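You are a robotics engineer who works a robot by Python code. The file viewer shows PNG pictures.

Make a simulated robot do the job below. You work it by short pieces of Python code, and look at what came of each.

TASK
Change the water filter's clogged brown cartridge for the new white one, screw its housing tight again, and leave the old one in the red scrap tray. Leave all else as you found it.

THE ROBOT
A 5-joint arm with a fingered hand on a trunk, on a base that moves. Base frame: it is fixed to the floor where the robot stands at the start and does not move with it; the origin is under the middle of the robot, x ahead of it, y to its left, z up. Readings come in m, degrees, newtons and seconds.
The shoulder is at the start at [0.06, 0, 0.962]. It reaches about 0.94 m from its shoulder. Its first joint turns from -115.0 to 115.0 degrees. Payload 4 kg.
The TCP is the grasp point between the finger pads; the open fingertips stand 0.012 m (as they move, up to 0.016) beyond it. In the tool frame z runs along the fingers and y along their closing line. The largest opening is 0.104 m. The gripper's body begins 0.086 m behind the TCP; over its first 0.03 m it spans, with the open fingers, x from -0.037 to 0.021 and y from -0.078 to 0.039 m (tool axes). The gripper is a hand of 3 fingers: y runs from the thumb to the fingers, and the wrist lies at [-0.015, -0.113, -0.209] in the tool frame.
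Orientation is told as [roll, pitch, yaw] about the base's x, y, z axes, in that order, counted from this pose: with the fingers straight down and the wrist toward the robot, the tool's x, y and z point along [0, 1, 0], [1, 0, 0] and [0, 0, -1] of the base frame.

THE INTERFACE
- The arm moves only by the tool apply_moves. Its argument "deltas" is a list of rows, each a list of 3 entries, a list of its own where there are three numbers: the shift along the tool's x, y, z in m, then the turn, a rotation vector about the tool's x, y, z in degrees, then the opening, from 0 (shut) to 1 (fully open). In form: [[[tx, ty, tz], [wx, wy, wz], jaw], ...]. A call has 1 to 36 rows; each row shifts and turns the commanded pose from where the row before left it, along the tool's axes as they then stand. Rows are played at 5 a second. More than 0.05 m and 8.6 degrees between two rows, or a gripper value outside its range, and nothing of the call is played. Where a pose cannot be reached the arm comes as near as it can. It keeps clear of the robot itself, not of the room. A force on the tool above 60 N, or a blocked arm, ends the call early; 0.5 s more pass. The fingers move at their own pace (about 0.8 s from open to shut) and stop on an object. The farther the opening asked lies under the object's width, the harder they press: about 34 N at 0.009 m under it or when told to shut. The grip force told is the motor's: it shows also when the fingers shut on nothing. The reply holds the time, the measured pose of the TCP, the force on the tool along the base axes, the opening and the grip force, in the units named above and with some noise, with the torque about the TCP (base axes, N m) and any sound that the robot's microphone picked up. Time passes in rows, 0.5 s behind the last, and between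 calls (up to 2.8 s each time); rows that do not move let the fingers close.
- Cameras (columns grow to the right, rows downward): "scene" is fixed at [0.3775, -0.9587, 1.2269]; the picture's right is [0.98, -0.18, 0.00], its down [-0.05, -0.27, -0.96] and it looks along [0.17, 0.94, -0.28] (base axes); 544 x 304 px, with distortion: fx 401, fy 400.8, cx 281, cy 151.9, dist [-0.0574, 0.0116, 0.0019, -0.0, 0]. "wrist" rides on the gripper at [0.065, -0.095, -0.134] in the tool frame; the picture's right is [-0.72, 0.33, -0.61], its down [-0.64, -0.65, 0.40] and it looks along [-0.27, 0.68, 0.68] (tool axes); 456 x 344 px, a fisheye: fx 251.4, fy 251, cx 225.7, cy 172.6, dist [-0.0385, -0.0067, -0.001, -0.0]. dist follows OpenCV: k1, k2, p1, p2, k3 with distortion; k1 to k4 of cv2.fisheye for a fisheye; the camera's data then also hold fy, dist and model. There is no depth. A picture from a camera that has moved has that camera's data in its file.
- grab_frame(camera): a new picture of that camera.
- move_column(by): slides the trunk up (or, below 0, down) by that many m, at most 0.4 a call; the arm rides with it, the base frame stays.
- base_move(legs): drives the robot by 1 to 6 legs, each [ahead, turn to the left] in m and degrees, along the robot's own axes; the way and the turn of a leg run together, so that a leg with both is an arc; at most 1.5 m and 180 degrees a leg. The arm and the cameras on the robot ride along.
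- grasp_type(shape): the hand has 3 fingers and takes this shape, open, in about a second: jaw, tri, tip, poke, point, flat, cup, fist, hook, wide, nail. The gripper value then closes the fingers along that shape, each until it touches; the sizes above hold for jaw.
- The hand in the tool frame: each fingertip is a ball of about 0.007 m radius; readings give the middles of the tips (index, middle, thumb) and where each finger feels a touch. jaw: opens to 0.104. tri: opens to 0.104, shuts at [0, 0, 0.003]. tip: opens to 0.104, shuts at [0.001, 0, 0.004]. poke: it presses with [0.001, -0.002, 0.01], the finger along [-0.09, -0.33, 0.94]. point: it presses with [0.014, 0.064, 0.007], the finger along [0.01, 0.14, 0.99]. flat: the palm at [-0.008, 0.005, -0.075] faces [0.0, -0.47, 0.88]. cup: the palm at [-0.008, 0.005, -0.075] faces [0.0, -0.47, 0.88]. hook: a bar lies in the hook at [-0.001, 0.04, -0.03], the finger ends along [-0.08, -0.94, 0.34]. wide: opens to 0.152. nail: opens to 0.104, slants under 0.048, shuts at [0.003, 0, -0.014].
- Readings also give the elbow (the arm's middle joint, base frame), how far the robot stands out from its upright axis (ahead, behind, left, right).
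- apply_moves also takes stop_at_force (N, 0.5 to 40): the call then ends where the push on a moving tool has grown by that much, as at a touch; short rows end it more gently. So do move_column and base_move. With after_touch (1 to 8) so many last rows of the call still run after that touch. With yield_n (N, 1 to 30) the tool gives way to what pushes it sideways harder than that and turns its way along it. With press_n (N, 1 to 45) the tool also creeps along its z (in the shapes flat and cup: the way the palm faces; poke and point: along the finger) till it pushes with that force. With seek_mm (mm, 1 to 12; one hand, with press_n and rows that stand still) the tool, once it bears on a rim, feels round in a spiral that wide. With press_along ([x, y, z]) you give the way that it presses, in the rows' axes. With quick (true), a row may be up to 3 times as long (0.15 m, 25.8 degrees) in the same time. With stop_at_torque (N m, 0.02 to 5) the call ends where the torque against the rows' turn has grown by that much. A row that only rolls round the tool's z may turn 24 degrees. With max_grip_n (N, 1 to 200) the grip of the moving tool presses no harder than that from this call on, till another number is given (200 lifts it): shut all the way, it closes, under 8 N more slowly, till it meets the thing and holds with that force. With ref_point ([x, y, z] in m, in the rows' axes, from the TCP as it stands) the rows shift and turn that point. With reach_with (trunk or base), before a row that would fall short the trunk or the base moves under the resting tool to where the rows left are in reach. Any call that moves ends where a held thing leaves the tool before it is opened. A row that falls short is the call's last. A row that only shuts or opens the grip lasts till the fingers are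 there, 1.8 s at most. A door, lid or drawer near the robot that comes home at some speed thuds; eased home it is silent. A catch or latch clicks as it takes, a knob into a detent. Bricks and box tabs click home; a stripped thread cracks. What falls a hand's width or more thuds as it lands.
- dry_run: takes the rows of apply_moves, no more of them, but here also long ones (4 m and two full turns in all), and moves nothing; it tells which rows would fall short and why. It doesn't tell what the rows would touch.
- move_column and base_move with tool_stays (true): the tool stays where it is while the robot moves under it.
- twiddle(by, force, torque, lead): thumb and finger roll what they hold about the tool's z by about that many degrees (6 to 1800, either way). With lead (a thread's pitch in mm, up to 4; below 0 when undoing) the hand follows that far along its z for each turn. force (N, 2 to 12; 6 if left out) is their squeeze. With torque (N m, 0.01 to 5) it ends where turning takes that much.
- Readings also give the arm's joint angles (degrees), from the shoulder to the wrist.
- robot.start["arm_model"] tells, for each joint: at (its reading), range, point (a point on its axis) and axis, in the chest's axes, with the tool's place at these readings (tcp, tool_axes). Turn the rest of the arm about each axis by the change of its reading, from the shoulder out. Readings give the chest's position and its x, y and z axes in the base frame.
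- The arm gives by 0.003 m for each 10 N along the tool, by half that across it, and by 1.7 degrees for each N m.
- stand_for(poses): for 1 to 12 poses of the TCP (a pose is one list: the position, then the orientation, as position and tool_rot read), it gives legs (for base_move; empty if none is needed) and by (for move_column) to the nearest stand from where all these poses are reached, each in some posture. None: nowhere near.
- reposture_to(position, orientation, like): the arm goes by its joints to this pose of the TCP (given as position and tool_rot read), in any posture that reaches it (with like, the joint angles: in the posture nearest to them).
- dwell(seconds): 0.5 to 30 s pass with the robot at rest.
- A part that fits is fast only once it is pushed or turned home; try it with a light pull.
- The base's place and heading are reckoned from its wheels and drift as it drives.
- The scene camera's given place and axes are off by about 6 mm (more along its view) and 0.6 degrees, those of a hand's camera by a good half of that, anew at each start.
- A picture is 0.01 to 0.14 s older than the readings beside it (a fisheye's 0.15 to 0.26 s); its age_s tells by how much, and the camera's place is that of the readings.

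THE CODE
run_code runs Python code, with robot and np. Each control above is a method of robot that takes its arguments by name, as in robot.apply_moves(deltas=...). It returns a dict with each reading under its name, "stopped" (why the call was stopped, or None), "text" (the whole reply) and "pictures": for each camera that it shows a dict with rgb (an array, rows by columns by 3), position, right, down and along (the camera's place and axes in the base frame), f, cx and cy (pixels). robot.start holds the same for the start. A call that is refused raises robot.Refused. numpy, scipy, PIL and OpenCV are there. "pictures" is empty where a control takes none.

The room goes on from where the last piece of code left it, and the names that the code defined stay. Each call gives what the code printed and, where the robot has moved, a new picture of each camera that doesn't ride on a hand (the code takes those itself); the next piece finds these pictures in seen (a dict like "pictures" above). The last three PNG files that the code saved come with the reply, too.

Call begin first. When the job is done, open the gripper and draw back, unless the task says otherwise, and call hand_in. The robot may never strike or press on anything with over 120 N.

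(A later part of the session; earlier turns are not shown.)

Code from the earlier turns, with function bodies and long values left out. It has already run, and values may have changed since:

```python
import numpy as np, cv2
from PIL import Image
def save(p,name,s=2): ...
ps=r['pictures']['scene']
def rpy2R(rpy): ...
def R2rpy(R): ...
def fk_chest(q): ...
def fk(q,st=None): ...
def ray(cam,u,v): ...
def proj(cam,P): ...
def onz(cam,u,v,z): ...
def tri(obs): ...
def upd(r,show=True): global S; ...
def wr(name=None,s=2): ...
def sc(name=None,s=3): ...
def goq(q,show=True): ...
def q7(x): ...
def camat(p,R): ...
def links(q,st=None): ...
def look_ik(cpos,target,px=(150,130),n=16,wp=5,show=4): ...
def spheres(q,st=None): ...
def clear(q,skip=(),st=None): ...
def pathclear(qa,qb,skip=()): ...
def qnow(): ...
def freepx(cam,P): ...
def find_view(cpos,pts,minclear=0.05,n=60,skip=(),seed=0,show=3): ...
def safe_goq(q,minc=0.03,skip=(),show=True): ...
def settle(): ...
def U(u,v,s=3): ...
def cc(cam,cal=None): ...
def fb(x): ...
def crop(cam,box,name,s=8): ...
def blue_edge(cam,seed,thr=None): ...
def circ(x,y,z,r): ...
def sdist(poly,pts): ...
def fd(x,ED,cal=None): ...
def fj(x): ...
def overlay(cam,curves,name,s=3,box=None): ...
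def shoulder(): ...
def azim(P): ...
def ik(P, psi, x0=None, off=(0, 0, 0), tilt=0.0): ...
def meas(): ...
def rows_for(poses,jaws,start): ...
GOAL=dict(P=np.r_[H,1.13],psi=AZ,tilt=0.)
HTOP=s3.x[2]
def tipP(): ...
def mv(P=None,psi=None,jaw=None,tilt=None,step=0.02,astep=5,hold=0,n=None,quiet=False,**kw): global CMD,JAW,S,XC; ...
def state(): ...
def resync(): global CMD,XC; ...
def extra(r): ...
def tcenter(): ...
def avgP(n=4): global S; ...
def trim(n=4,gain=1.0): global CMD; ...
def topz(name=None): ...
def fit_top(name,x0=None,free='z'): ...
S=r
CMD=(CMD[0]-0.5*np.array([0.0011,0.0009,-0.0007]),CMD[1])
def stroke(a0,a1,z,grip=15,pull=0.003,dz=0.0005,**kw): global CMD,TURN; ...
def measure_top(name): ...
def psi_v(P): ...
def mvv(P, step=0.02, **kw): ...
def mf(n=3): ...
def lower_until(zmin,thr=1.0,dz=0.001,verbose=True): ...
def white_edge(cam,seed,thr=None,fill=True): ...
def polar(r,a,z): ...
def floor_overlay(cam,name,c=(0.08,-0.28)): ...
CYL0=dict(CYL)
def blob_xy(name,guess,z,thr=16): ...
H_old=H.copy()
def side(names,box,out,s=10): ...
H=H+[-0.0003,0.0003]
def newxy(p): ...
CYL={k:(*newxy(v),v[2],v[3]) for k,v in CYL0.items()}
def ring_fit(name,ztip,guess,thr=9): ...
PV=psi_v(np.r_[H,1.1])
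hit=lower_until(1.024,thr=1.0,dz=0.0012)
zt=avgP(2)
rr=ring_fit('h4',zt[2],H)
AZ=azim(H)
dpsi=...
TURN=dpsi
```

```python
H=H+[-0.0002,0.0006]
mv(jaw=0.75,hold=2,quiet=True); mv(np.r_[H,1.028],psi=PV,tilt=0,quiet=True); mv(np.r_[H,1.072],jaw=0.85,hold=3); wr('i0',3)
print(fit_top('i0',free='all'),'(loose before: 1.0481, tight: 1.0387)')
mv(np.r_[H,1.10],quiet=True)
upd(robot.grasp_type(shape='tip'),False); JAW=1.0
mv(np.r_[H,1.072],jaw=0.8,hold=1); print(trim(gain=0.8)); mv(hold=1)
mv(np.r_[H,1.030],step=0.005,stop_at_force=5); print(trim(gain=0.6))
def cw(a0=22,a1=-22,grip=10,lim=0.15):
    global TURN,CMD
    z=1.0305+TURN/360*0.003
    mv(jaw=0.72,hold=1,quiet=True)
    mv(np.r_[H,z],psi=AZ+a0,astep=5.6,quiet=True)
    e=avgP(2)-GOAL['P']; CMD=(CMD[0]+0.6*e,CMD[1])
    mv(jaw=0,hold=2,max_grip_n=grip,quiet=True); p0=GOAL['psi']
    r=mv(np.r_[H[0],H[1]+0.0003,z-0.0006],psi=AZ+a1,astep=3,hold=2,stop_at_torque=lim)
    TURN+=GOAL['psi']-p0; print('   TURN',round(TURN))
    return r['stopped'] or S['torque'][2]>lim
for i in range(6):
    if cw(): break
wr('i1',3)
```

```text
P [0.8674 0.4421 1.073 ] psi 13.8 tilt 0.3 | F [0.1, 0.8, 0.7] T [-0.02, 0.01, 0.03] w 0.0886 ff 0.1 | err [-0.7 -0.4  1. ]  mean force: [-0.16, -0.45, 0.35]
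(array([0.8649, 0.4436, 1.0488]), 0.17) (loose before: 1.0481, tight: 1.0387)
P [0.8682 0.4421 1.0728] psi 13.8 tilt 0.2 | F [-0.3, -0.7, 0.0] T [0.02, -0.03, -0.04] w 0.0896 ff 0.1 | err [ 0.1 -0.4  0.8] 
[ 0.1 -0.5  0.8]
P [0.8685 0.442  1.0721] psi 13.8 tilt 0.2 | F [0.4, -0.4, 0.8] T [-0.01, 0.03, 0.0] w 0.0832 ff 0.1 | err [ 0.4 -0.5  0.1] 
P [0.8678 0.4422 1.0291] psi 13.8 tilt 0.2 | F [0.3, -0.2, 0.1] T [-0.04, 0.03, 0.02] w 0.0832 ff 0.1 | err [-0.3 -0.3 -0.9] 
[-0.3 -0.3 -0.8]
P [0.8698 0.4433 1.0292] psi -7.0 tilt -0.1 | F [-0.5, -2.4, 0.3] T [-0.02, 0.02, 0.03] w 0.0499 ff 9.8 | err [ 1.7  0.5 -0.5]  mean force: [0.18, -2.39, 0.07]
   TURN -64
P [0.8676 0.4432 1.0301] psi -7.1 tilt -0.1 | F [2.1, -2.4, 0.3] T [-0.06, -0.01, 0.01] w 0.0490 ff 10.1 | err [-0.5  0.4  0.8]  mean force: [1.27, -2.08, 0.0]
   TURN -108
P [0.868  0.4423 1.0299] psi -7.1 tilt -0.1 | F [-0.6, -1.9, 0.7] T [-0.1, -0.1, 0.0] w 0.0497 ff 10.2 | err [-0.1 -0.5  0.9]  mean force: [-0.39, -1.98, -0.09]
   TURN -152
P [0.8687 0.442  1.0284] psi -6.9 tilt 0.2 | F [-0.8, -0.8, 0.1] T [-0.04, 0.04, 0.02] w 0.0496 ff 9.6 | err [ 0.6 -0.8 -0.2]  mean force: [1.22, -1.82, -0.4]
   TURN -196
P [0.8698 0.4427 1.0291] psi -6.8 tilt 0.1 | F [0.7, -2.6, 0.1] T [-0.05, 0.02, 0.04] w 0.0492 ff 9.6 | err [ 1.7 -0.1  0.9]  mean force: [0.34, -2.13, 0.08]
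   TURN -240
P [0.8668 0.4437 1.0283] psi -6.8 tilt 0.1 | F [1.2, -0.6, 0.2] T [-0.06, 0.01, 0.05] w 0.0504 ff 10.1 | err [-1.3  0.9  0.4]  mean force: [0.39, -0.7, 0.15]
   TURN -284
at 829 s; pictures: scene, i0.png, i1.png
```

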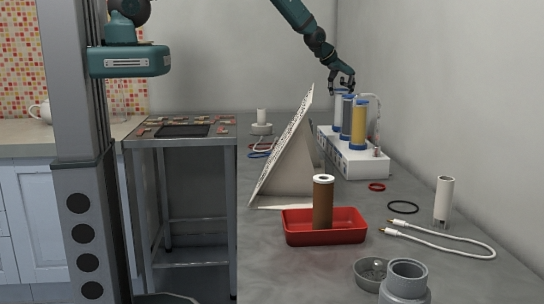

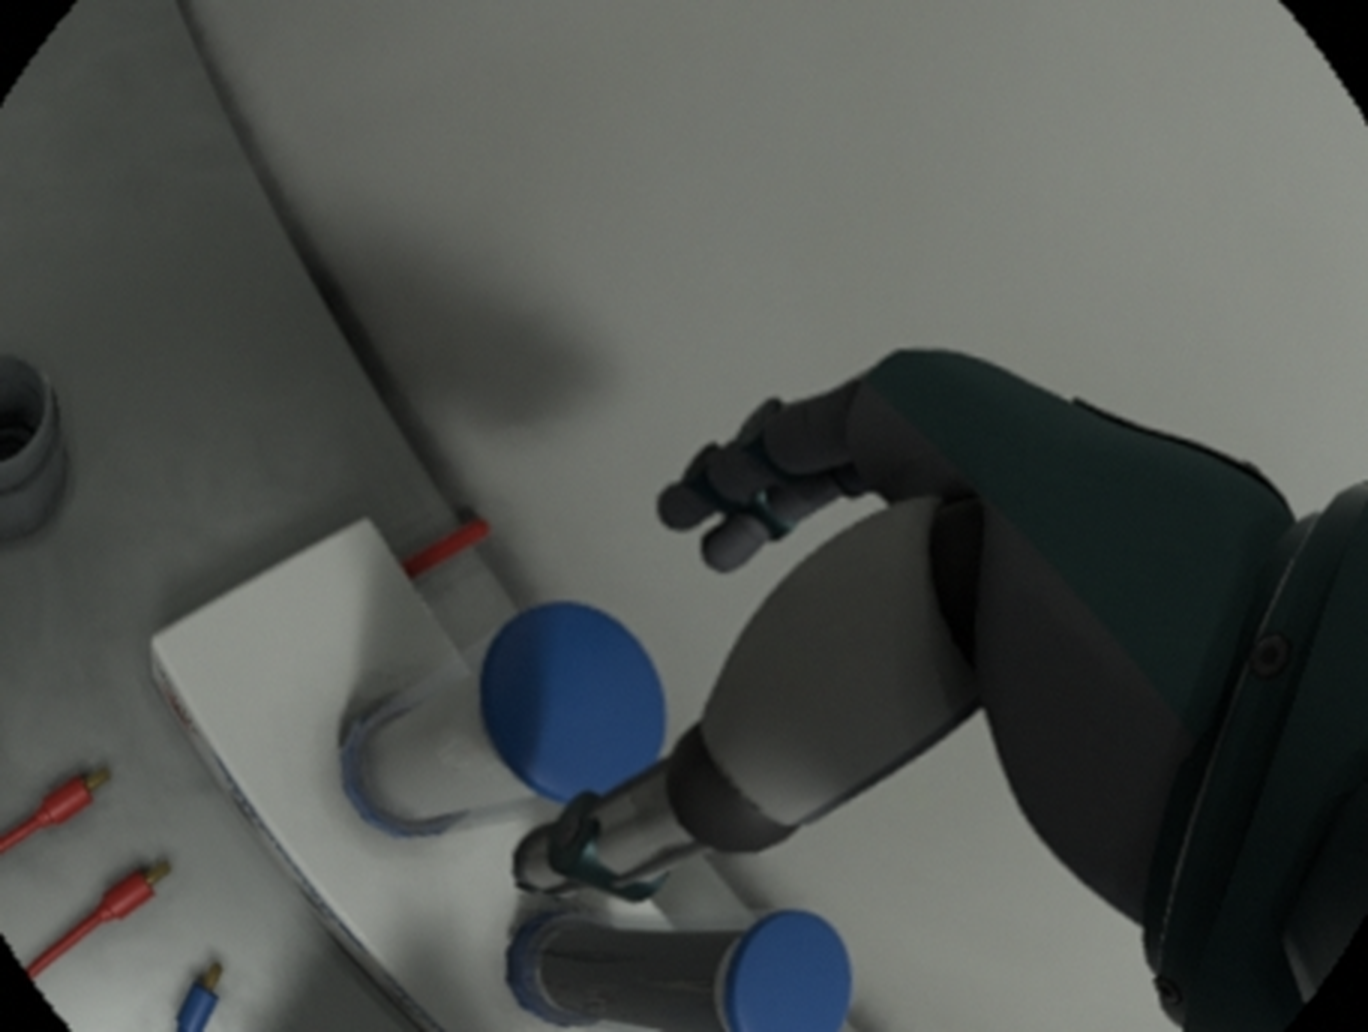

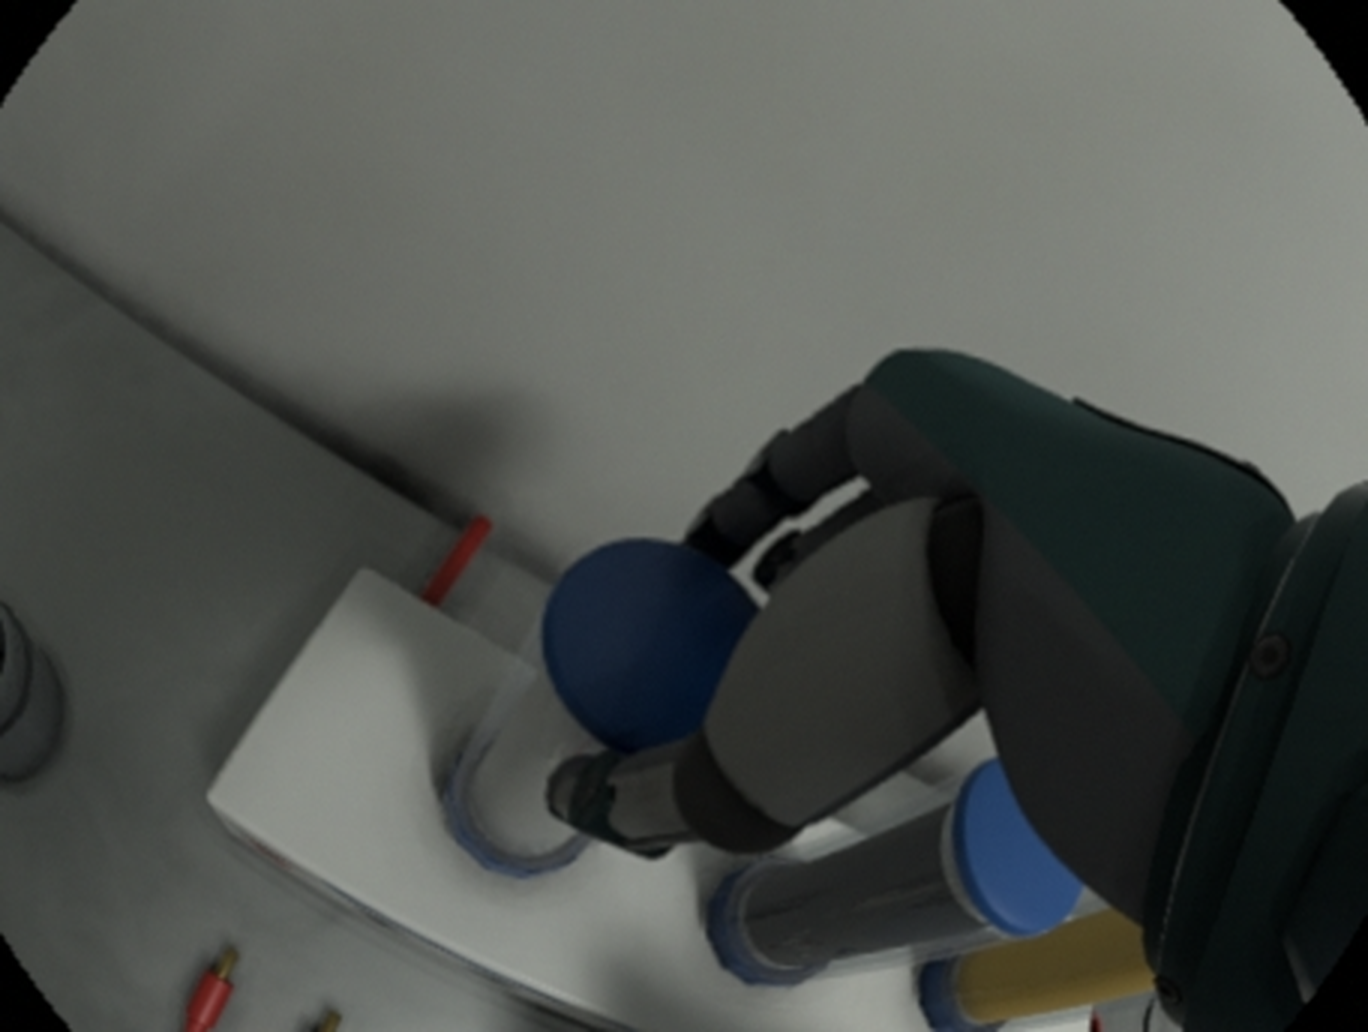

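```python
for i in range(10):
    if cw(): break
def measure_top(name,dz=0.0335):
    z=GOAL['P'][2]
    mv(jaw=0.8,hold=1,quiet=True); mv(np.r_[H,z],psi=AZ,tilt=0,quiet=True); mv(np.r_[H,1.062],jaw=0.85,hold=3,quiet=True); wr(name,3)
    print(name,fit_top(name),fit_top(name,free='all'))
    mv(np.r_[H,z],step=0.01,quiet=True)
measure_top('i2')
```

```text
P [0.868  0.4447 1.0289] psi -6.9 tilt -0.1 | F [3.0, -0.6, 0.6] T [-0.08, -0.02, 0.06] w 0.0485 ff 9.8 | err [-0.1  1.9  1.4]  mean force: [2.14, -1.91, -0.11]
   TURN -328
P [0.8673 0.4426 1.0286] psi -6.8 tilt 0.2 | F [1.6, -0.6, -0.2] T [-0.07, 0.0, 0.03] w 0.0493 ff 10.1 | err [-0.8 -0.2  1.5]  mean force: [1.48, -0.72, 0.26]
   TURN -372
P [0.8683 0.4416 1.0276] psi -7.0 tilt -0.2 | F [-1.2, -1.9, 0.0] T [-0.04, 0.01, 0.03] w 0.0500 ff 9.7 | err [ 0.2 -1.2  0.8]  mean force: [-1.41, -2.01, 0.03]
   TURN -416
P [0.8672 0.4422 1.027 ] psi -6.9 tilt -0.1 | F [0.4, -1.7, -0.4] T [-0.07, 0.02, 0.02] w 0.0490 ff 9.8 | err [-0.9 -0.6  0.6]  mean force: [1.4, 0.01, 0.07]
   TURN -460
P [0.8702 0.4425 1.0255] psi -7.0 tilt 0.2 | F [1.8, -4.9, 0.6] T [-0.06, -0.12, 0.06] w 0.0485 ff 10.0 | err [ 2.1 -0.3 -0.5]  mean force: [1.69, -4.74, -0.12]
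   TURN -504
P [0.8689 0.4414 1.0267] psi -7.0 tilt 0.0 | F [2.0, -1.4, -1.6] T [-0.06, -0.01, 0.06] w 0.0489 ff 10.4 | err [ 0.8 -1.4  1. ]  mean force: [2.07, -1.78, -1.41]
   TURN -548
P [0.8691 0.4422 1.0261] psi -7.0 tilt -0.1 | F [-1.4, -1.8, 0.4] T [-0.05, -0.06, 0.05] w 0.0494 ff 9.7 | err [ 1.  -0.6  0.8]  mean force: [-0.7, -1.37, -0.15]
   TURN -592
P [0.8684 0.4421 1.0243] psi -6.9 tilt 0.0 | F [-0.9, -2.7, -0.4] T [-0.06, -0.06, 0.04] w 0.0497 ff 10.1 | err [ 0.3 -0.7 -0.6]  mean force: [-0.02, -1.92, 0.11]
   TURN -636
P [0.8702 0.4433 1.0249] psi -7.2 tilt -0.2 | F [3.3, -1.0, -1.9] T [-0.06, -0.03, 0.03] w 0.0495 ff 9.7 | err [2.1 0.5 0.3]  mean force: [2.85, -0.76, -1.47]
   TURN -680
P [0.8671 0.4422 1.0254] psi -7.0 tilt 0.1 | F [-1.7, 1.1, 0.6] T [-0.04, 0.0, 0.04] w 0.0495 ff 9.7 | err [-1.  -0.6  1.2]  mean force: [-1.13, 0.8, 0.12]
   TURN -724
i2 (array([1.039]), 0.81) (array([0.865 , 0.4423, 1.0429]), 0.21)
at 933 s; pictures: scene, i2.png
```

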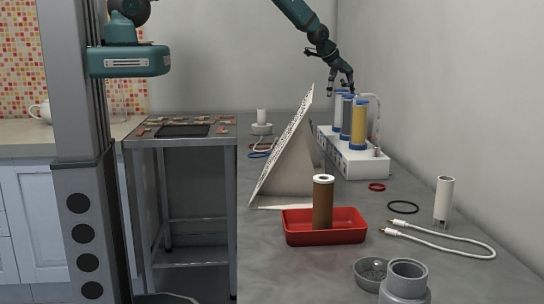

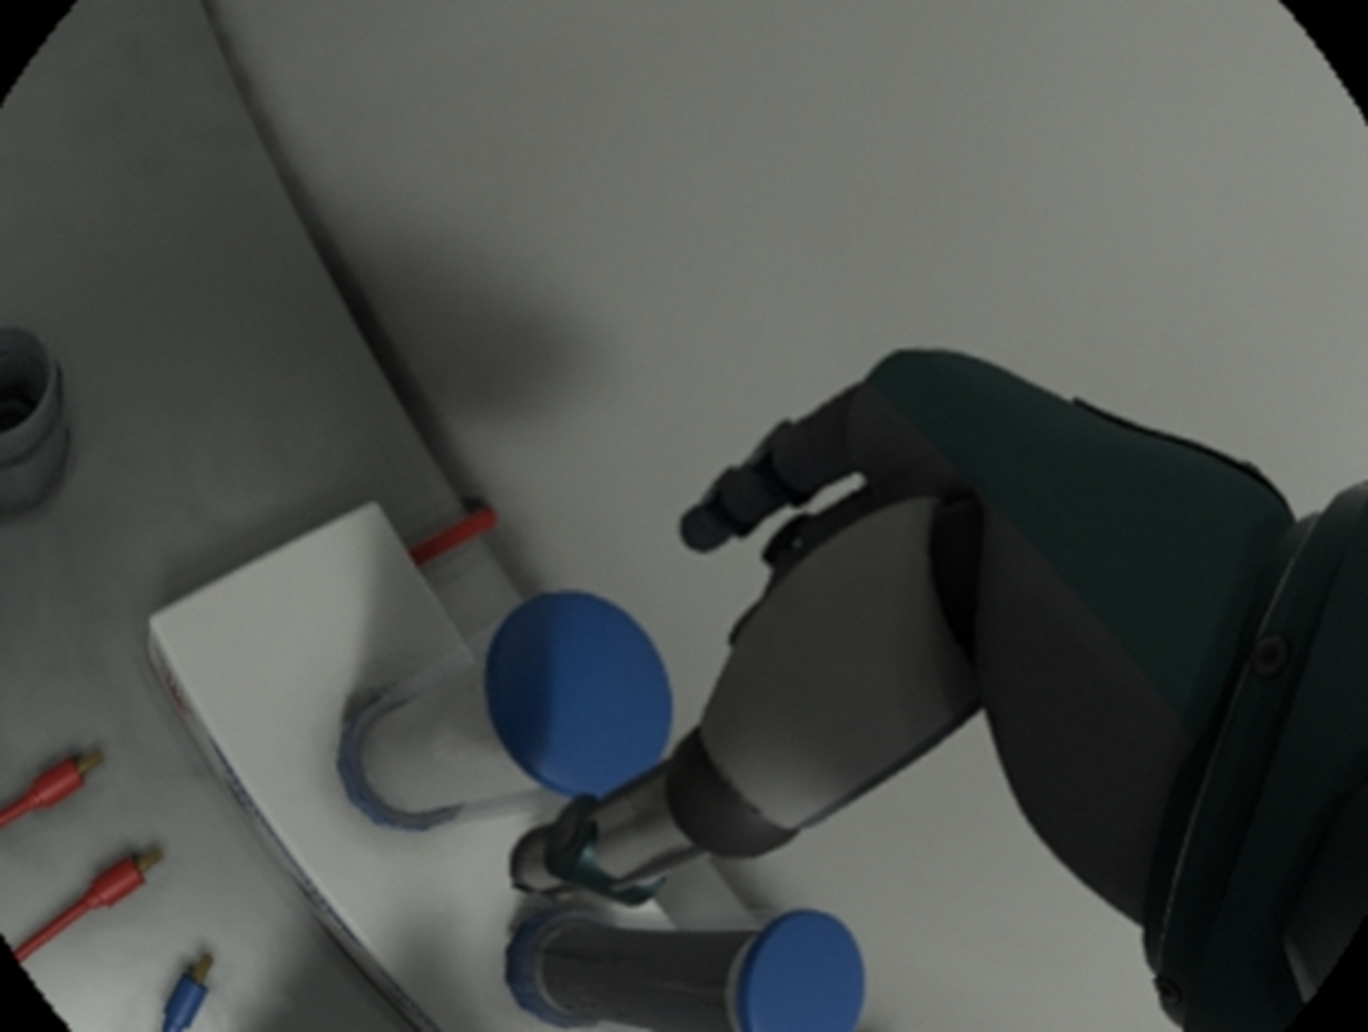

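```python
for i in range(10):
    if cw(lim=0.10): break
print(S['text'])
```

```text
P [0.8676 0.4437 1.0243] psi -7.1 tilt -0.1 | F [0.8, 1.1, 0.4] T [-0.04, 0.02, 0.04] w 0.0503 ff 9.9 | err [-0.5  0.9  0.5]  mean force: [0.82, 1.45, -0.03]
   TURN -768
P [0.8689 0.4422 1.0247] psi -6.9 tilt 0.2 | F [-1.0, -1.0, 0.6] T [-0.07, -0.02, 0.0] w 0.0491 ff 10.0 | err [ 0.8 -0.6  1.2]  mean force: [0.07, -1.62, -0.08]
   TURN -812
P [0.8681 0.4423 1.0231] psi -6.9 tilt 0.1 | F [-0.5, -2.1, 0.4] T [-0.09, 0.02, 0.03] w 0.0494 ff 10.0 | err [ 0.  -0.5  0. ]  mean force: [0.2, -1.24, 0.07]
   TURN -856
P [0.8688 0.4429 1.0238] psi -7.0 tilt 0.1 | F [2.6, -0.5, 0.4] T [-0.08, -0.01, 0.02] w 0.0501 ff 10.0 | err [0.7 0.1 1.1]  mean force: [2.2, 0.32, -0.13]
   TURN -900
P [0.87   0.4434 1.0239] psi -6.9 tilt 0.1 | F [-0.2, -1.2, -0.4] T [-0.1, 0.0, 0.05] w 0.0482 ff 10.3 | err [1.9 0.6 1.5]  mean force: [0.65, -1.32, 0.3]
   TURN -944
P [0.8682 0.4423 1.0233] psi -7.0 tilt -0.1 | F [2.1, -2.6, 0.0] T [-0.08, -0.01, 0.06] w 0.0486 ff 10.3 | err [ 0.1 -0.5  1.3]  mean force: [1.18, -2.83, -0.2]
   TURN -988
P [0.8685 0.4418 1.0228] psi -6.9 tilt 0.1 | F [-0.9, -1.5, 0.4] T [-0.09, 0.02, 0.05] w 0.0495 ff 9.4 | err [ 0.4 -1.   1.2]  mean force: [-1.13, -0.92, 0.2]
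   TURN -1032
P [0.8696 0.4426 1.0217] psi -6.8 tilt -0.1 | F [1.8, -1.8, -0.6] T [-0.11, -0.04, 0.06] w 0.0489 ff 10.5 | err [ 1.5 -0.2  0.4]  mean force: [2.09, -1.52, -0.01]
   TURN -1076
P [0.869  0.4434 1.0202] psi 10.2 tilt 0.2 | F [-1.0, -1.5, 0.7] T [-0.04, -0.06, 0.08] w 0.0498 ff 9.1 | err [ 0.9  0.6 -0.7] stopped in row 10: the torque grew by the amount asked; the commanded pose is now the measured one stopped in row 10: the torque grew by the amount asked; the commanded pose is now the measured one
   TURN -1103
t: 1028.5
position: [0.869, 0.4432, 1.0239]
tool_rot: [2.5, -0.2, 10.2]
force: [-1.0, -1.5, 0.7]
torque: [-0.04, -0.06, 0.08]
width: 0.0498
finger_force: 9.1
shape: tip
fingertips: [[0.0001, 0.0309, 0.0049], [-0.009, -0.0018, -0.0579], [0.0008, -0.035, 0.0024]]
touch: [[-0.001, 0.0258, 0.0033], -, [-0.0006, -0.0302, 0.0034]]
joint angles: [-13.7, 60.6, 0.0, 72.1, 0.0, 10.1, 4.1]
elbow: [0.4816, 0.333, 1.4429]
joints allow a turn about the tool's z of: [0.0, 0.0]
trunk travel left (down, up): [-0.824, 0.166]
robot x, y, heading: [0.1177, 0.2574, -0.2]
stands out: [0.802, 0.286, 0.326, 0.326]
chest position: [0.118, 0.2579, 1.3113]
chest axes: [[1.0, -0.0043, -0.0001], [0.0043, 1.0, 0.0], [0.0001, 0.0, 1.0]]
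stopped in row 10: the torque grew by the amount asked; the commanded pose is now the measured one
at 1029 s; pictures: scene
```

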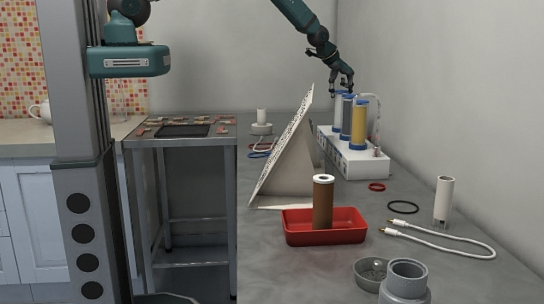

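```python
mv(jaw=0.8,hold=1,quiet=True); mv(np.r_[H,1.022],psi=AZ,tilt=0,quiet=True); mv(np.r_[H,1.06],jaw=0.85,hold=3); wr('i3',3); print(fit_top('i3',free='all'))
mv(np.r_[H,1.09],quiet=True)
upd(robot.grasp_type(shape='tri'),False); JAW=1.0
mv(np.r_[H,1.06],jaw=0.8,hold=1); print(trim(gain=0.8)); mv(hold=1,quiet=True)
mv(np.r_[H,1.022],step=0.005,stop_at_force=5); mv(psi=AZ+14,quiet=True); print(trim(gain=0.6)); mv(jaw=0.62,hold=2,quiet=True)
mv(jaw=0,hold=4,max_grip_n=30)
def avgT(n=3):
    global S
    T=[S['torque']]
    for i in range(n): S=robot.dwell(seconds=0.5); T.append(S['torque'])
    return np.mean(T,0)
def tighten(lim,amin=-16,stepdeg=2):
    global TURN
    while GOAL['psi']>AZ+amin:
        mv(psi=GOAL['psi']-stepdeg,hold=1,quiet=True); TURN-=stepdeg; t0=S['torque'][2]; T=avgT(2)
        print(round(TURN),round(GOAL['psi'],1),'Tz first %.2f'%t0,T.round(2),S['mean force'],S['fingertips'][2],*[l for l in extra(S) if 'mean' not in l])
        if max(T[2],t0)>lim: return True
    return False
print(tighten(0.36))
```

```text
P [0.8693 0.4413 1.0604] psi 14.6 tilt -0.2 | F [-0.2, -0.2, 0.1] T [0.02, -0.02, 0.01] w 0.0870 ff 0.1 | err [ 1.2 -1.2  0.4]  mean force: [-0.16, -0.38, 0.15]
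(array([0.8646, 0.4447, 1.0402]), 0.18)
P [0.868  0.4428 1.0608] psi 14.6 tilt -0.2 | F [0.3, -0.9, -0.2] T [0.01, -0.01, 0.0] w 0.0832 ff 0.0 | err [-0.1  0.3  0.8] 
[-0.3  0.2  0.8]
P [0.8678 0.4408 1.0224] psi 14.5 tilt -0.2 | F [0.1, 0.1, -0.2] T [0.02, 0.01, -0.01] w 0.0827 ff 0.0 | err [-0.3 -1.7  0.4] 
[-0.2 -1.6 -0.6]
P [0.8679 0.4416 1.022 ] psi 28.5 tilt -0.1 | F [-1.3, 0.6, 0.0] T [0.0, 0.04, 0.03] w 0.0431 ff 30.2 | err [-0.2 -0.9 -0. ]  mean force: [-0.18, 0.1, -0.26]
-1105 26.8 Tz first 0.10 [-0.02  0.01  0.1 ] [-1.57, 3.03, -0.18] [0.0003, -0.033, 0.0026]
-1107 24.8 Tz first 0.17 [-0.01  0.    0.16] [-2.02, 0.27, -2.38] [0.0003, -0.033, 0.0026]
-1109 22.8 Tz first 0.17 [-0.03  0.01  0.18] [-2.24, 2.4, -3.07] [0.0003, -0.033, 0.0026]
-1111 20.8 Tz first 0.24 [-0.05 -0.07  0.2 ] [-1.36, 3.03, -2.68] [0.0003, -0.033, 0.0026]
-1113 18.8 Tz first 0.22 [-0.07 -0.03  0.22] [-1.71, 2.8, -2.31] [0.0003, -0.033, 0.0026]
-1115 16.8 Tz first 0.24 [-0.08 -0.06  0.23] [-2.23, 2.85, -2.63] [-0.0001, -0.0335, 0.0029]
-1117 14.8 Tz first 0.29 [-0.09 -0.07  0.29] [-2.27, 2.57, -2.59] [-0.0005, -0.0341, 0.0022]
-1119 12.8 Tz first 0.29 [-0.1  -0.06  0.28] [-0.03, 1.92, -2.79] [-0.0002, -0.0336, 0.0033]
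-1121 10.8 Tz first 0.33 [-0.12 -0.11  0.31] [0.25, 2.51, -2.44] [-0.0002, -0.0336, 0.0033]
-1123 8.8 Tz first 0.33 [-0.16 -0.07  0.34] [-1.44, 2.12, -2.34] [-0.0002, -0.0336, 0.0033]
-1125 6.8 Tz first 0.32 [-0.2  -0.1   0.35] [0.64, 2.86, -2.08] [-0.0002, -0.0336, 0.0033]
-1127 4.8 Tz first 0.36 [-0.21 -0.12  0.35] [1.23, 3.02, -2.21] [-0.0002, -0.0336, 0.0033]
-1129 2.8 Tz first 0.31 [-0.21 -0.1   0.34] [0.66, 3.31, -2.13] [0.001, -0.0329, 0.003]
-1131 0.8 Tz first 0.49 [-0.26 -0.09  0.47] [0.65, 2.59, -0.41] [-0.0002, -0.0326, 0.0032]
True
at 1067 s; pictures: scene, i3.png
```

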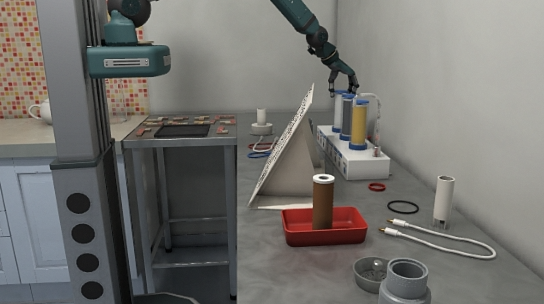

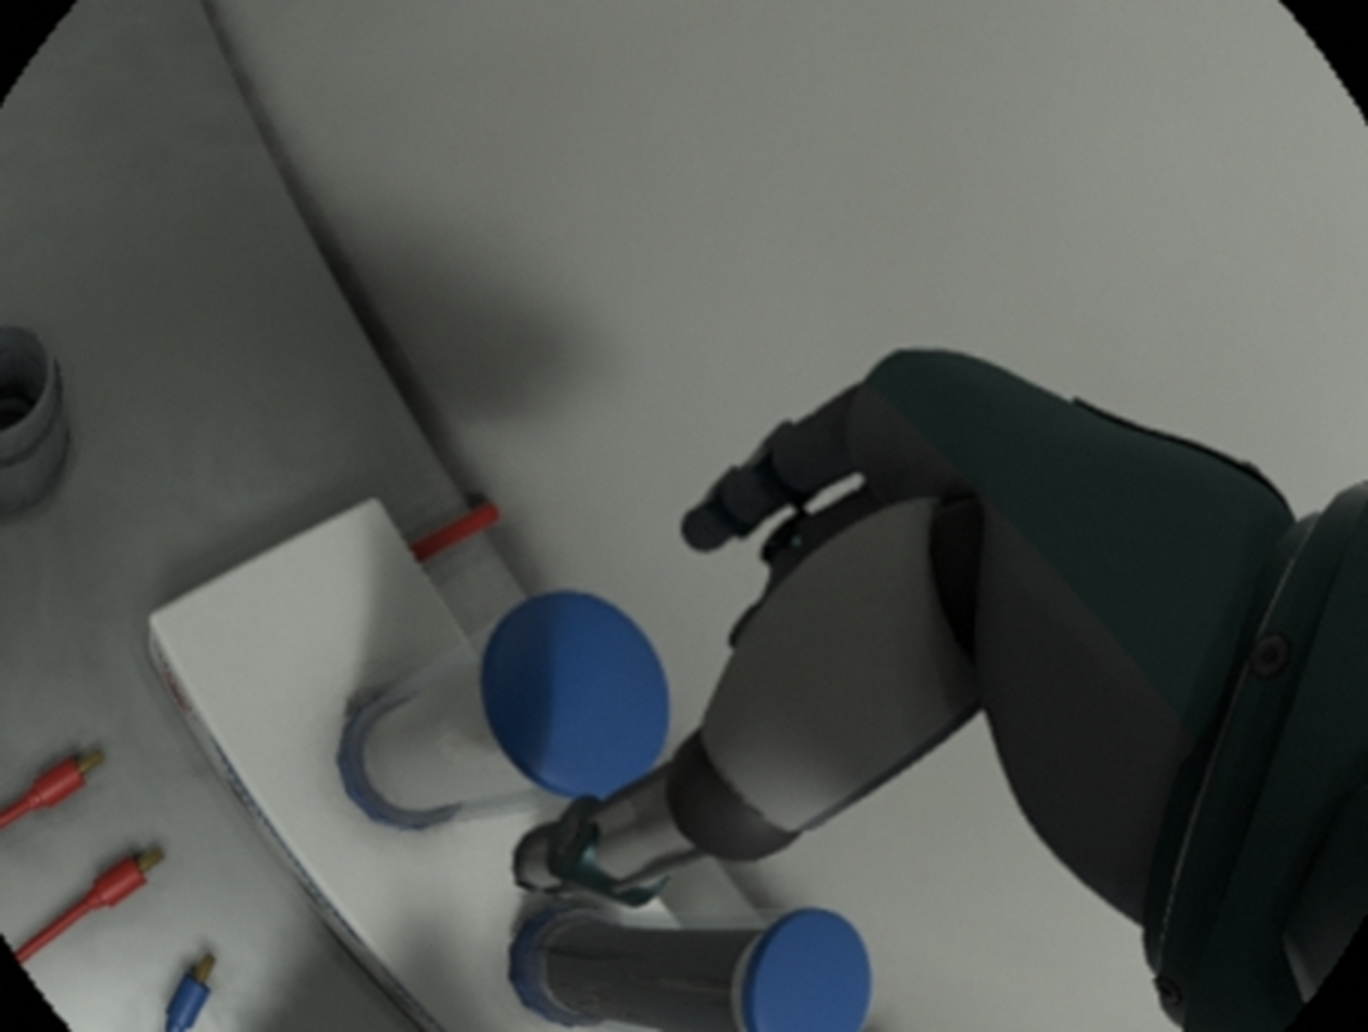

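```python
mv(psi=GOAL['psi']-1,hold=1); print(avgT(3).round(2),extra(S))
mv(jaw=0.62,hold=2); mv(jaw=0.8,hold=1,quiet=True)
mv(np.r_[H,1.022],psi=AZ,tilt=0,quiet=True); print(trim(gain=0.6)); mv(np.r_[H,1.06],jaw=0.85,hold=3); wr('j0',3)
print(fit_top('j0',free='all'),'start:',fit_top('a1',x0=np.r_[H_old,HTOP],free='all'))
def two_tops(name,Hc,Gc):
    return fit_top(name,x0=np.r_[Hc,HTOP],free='all'),fit_top(name,x0=np.r_[Gc,HTOP],free='all')
mv(np.r_[H,1.13],jaw=0.54,hold=4); wr('j1',3)
print('now  ',two_tops('j1',H,CYL['grey'][:2])); print('start',two_tops('f_tri',H_old,CYL0['grey'][:2]))
```

```text
P [0.8677 0.443  1.0219] psi 0.5 tilt -0.1 | F [1.3, 3.1, -2.0] T [-0.26, -0.16, 0.52] w 0.0408 ff 29.9 | err [-0.4  0.5 -0.1] 
[-0.25 -0.14  0.57] ['mean force: [1.73, 0.8, -2.0]']
P [0.8679 0.4418 1.0225] psi -0.4 tilt -0.3 | F [0.0, -0.2, 0.2] T [-0.04, -0.01, 0.01] w 0.0648 ff 0.0 | err [-0.2 -0.6  0.5]  mean force: [0.0, -0.12, 0.1]
[ 0.3 -0.7  0. ]
P [0.8691 0.4436 1.0616] psi 14.5 tilt -0.2 | F [-0.1, -0.7, -0.3] T [-0.01, 0.0, -0.03] w 0.0882 ff 0.0 | err [1.  1.1 1.6]  mean force: [0.0, 0.18, 0.03]
(array([0.8655, 0.4427, 1.0389]), 0.17) start: (array([0.8462, 0.4709, 1.0387]), 0.25)
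P [0.869  0.4417 1.1304] psi 14.5 tilt -0.2 | F [-0.5, 0.0, 0.3] T [-0.03, 0.0, 0.04] w 0.0549 ff 0.0 | err [ 0.9 -0.8  0.4]  mean force: [0.16, 0.09, -0.26]
now   ((array([0.8635, 0.4435, 1.0432]), 0.14), (array([0.8508, 0.3289, 1.0457]), 0.1))
start ((array([0.8444, 0.4701, 1.0436]), 0.12), (array([0.8355, 0.3543, 1.0461]), 0.09))
at 1077 s; pictures: scene, j0.png, j1.png
```

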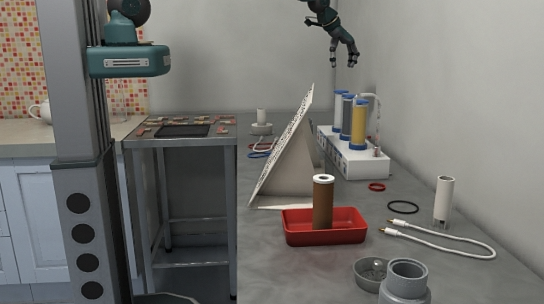

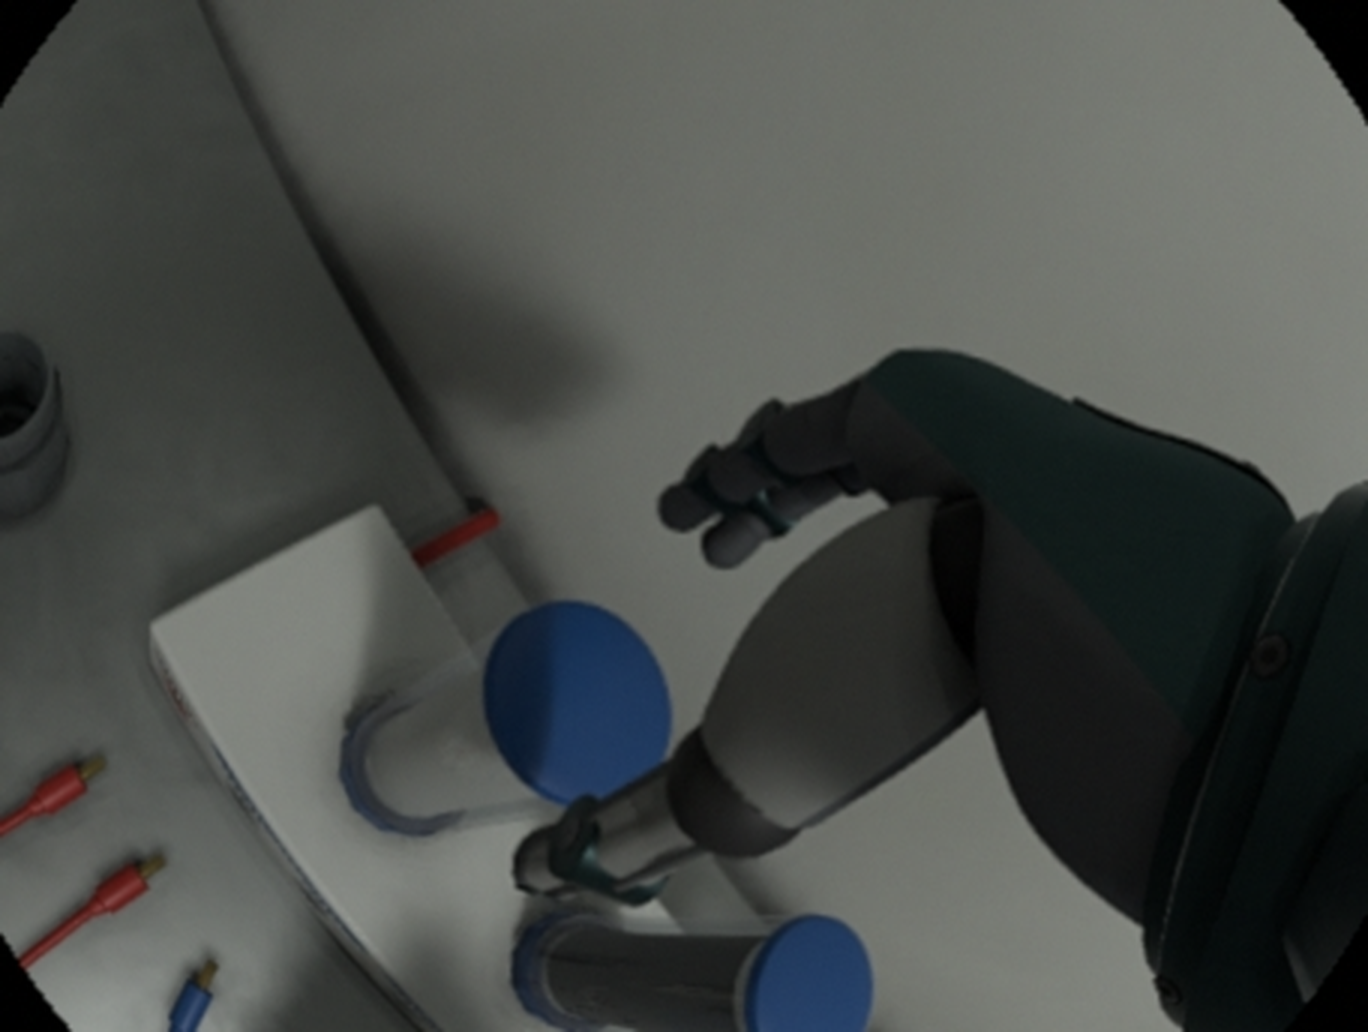

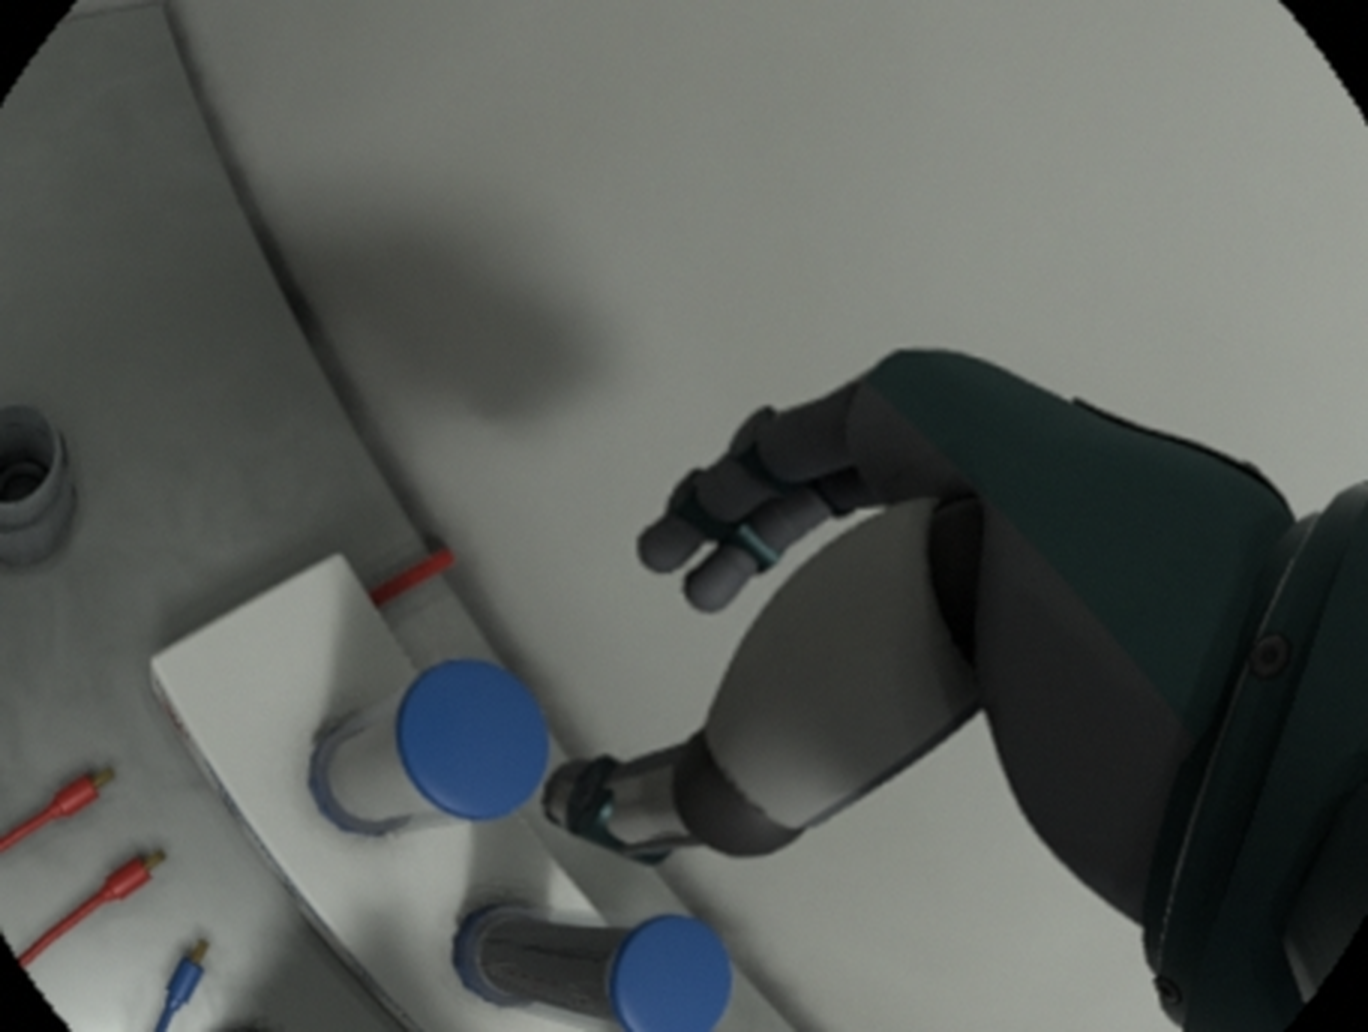

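```python
mvv(np.r_[H,1.27],jaw=1.0,step=0.02,quiet=True)
mvv(polar(0.48,40,1.27),step=0.02,quiet=True); mvv(polar(0.42,53,1.27),step=0.02,hold=3)
S=robot.dwell(seconds=3); print(state(),extra(S))
wr('k0',3); pe=sc('k1',3)
a=cv2.resize(ps['rgb'][70:304,225:544],None,fx=3,fy=3,interpolation=cv2.INTER_CUBIC); b=cv2.resize(pe['rgb'][70:304,225:544],None,fx=3,fy=3,interpolation=cv2.INTER_CUBIC)
Image.fromarray(np.concatenate([a,b],1)).save('cmp.png')
```

```text
P [0.4344 0.5966 1.273 ] psi 50.8 tilt -0.3 | F [-0.7, 0.1, -0.5] T [0.03, -0.04, 0.0] w 0.0976 ff 0.1 | err [2.7 2.5 3. ]  mean force: [-0.12, 0.1, -0.07]
P [0.4345 0.5968 1.273 ] psi 50.8 tilt -0.3 | F [0.1, 1.0, 0.3] T [-0.05, 0.01, 0.01] w 0.0976 ff 0.1 ['mean force: [0.11, 0.17, -0.05]']
at 1090 s; pictures: scene, k0.png, k1.png, cmp.png
```

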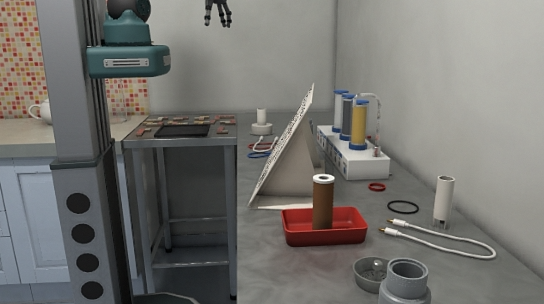

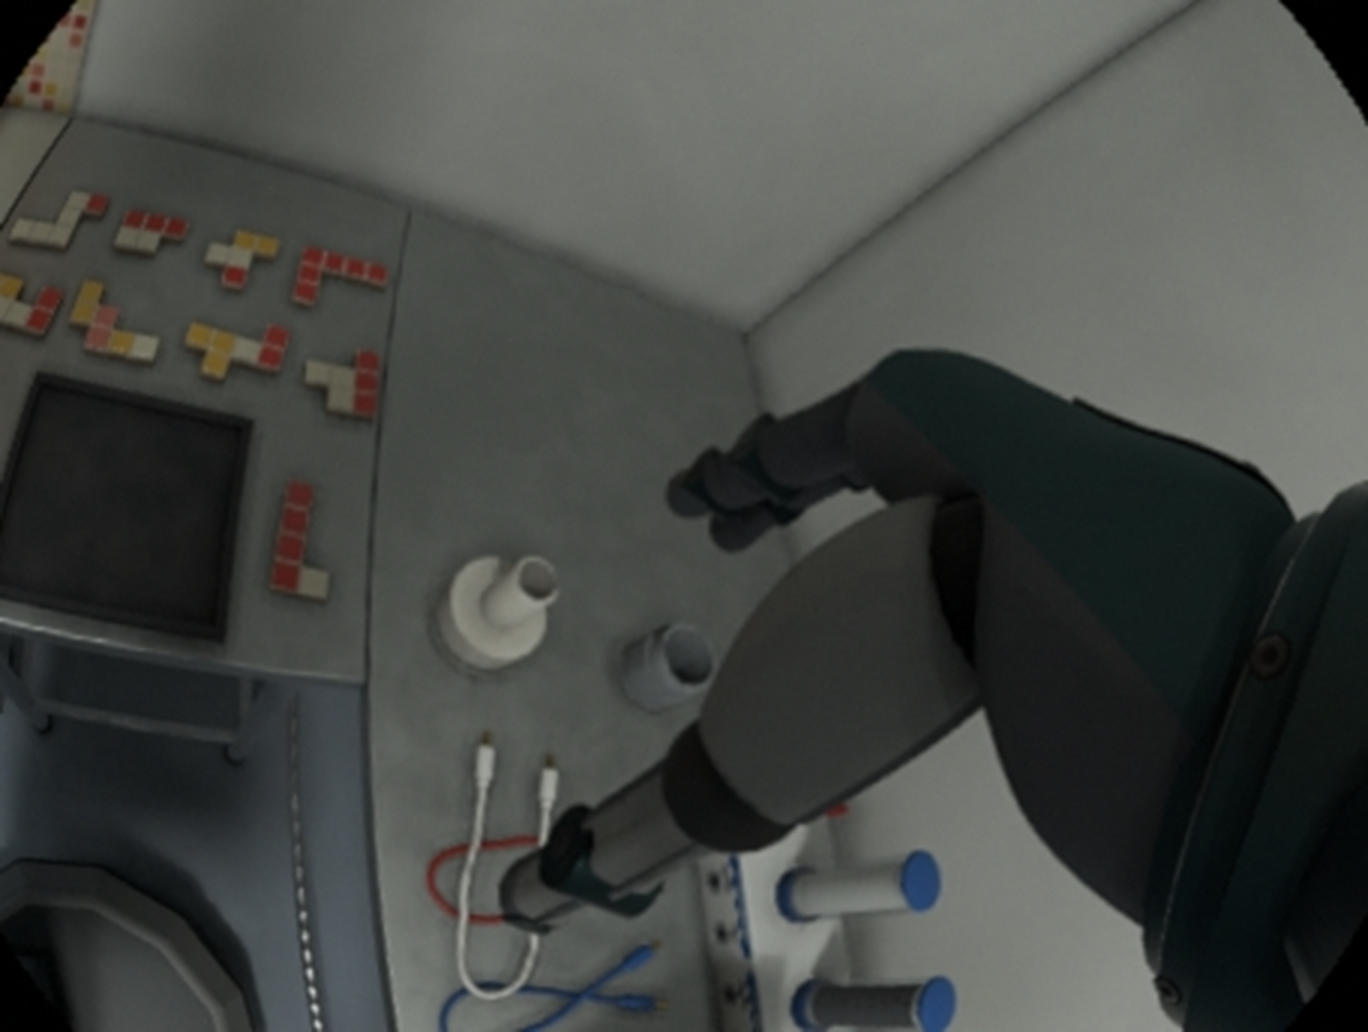

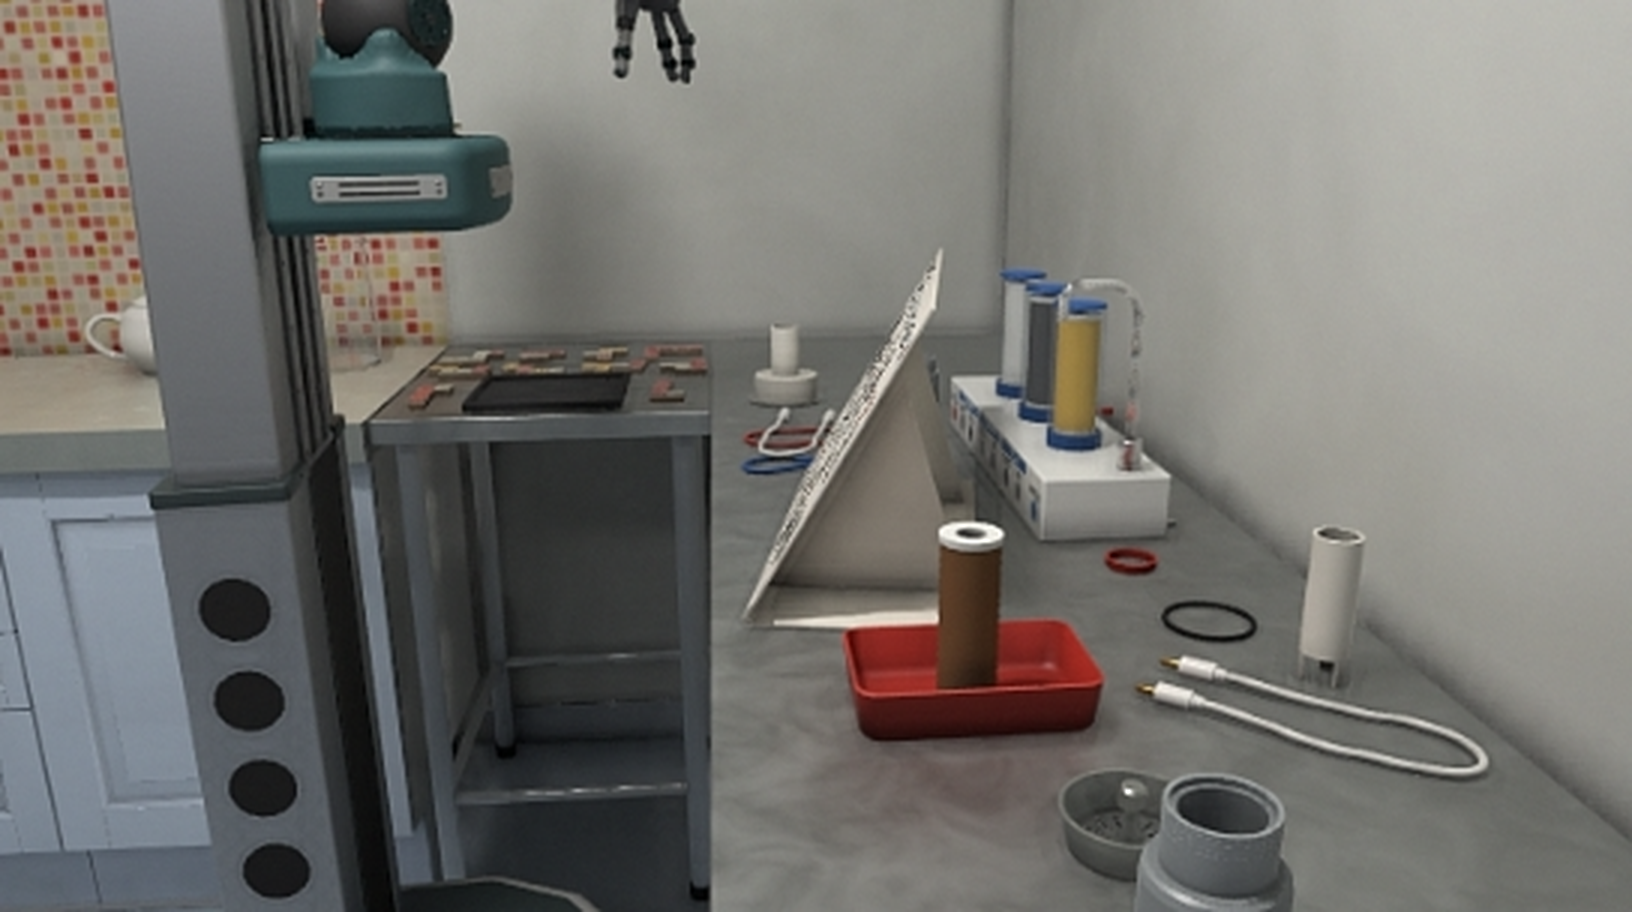

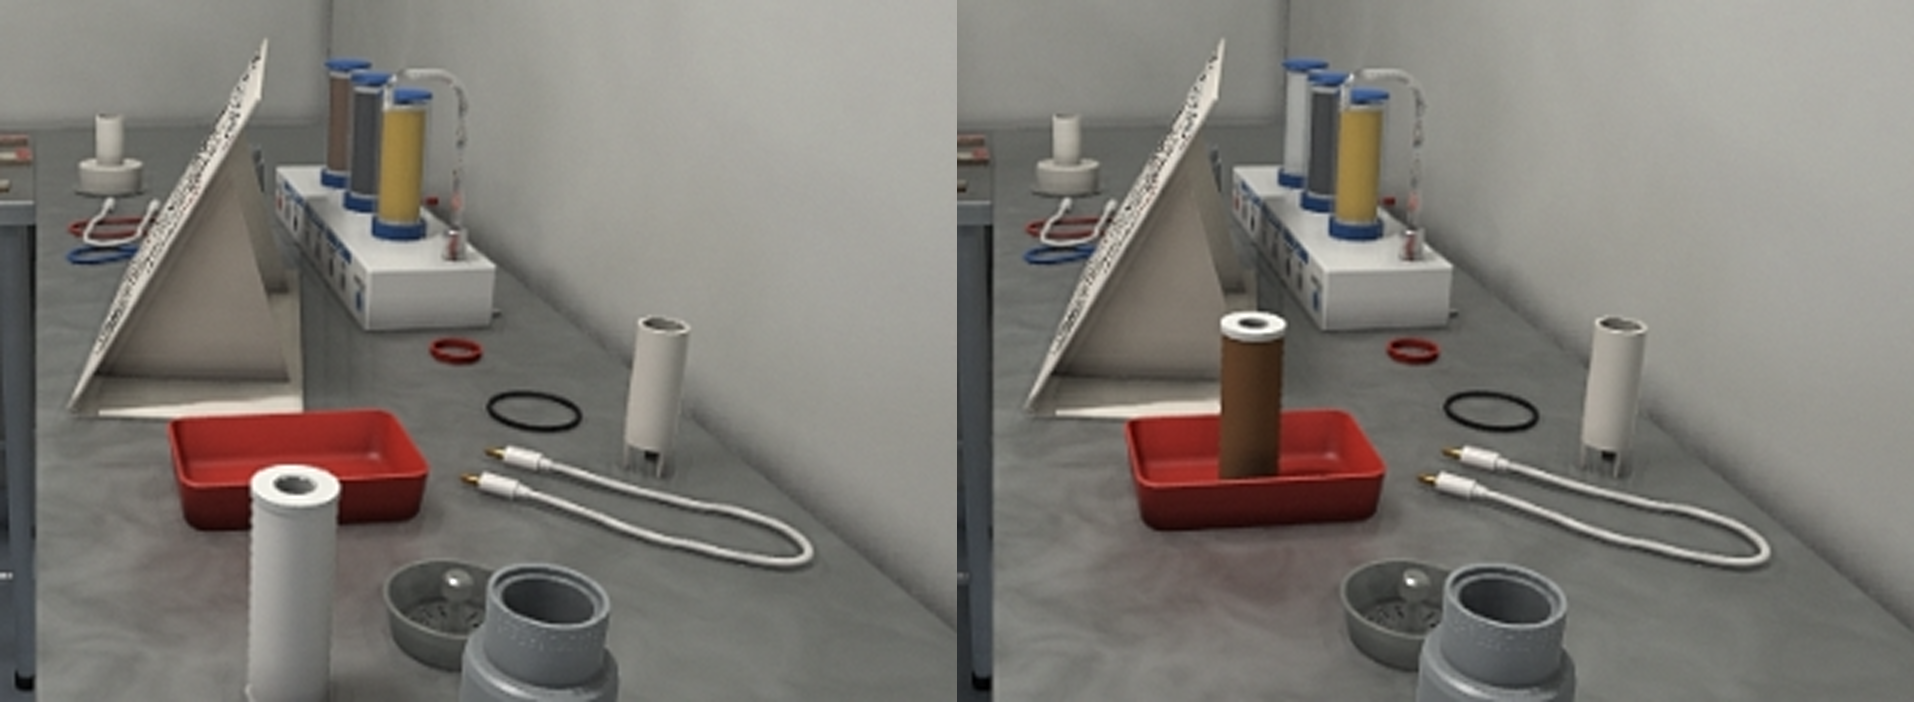

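Request:
hand_in()

```text
Handed in.
```

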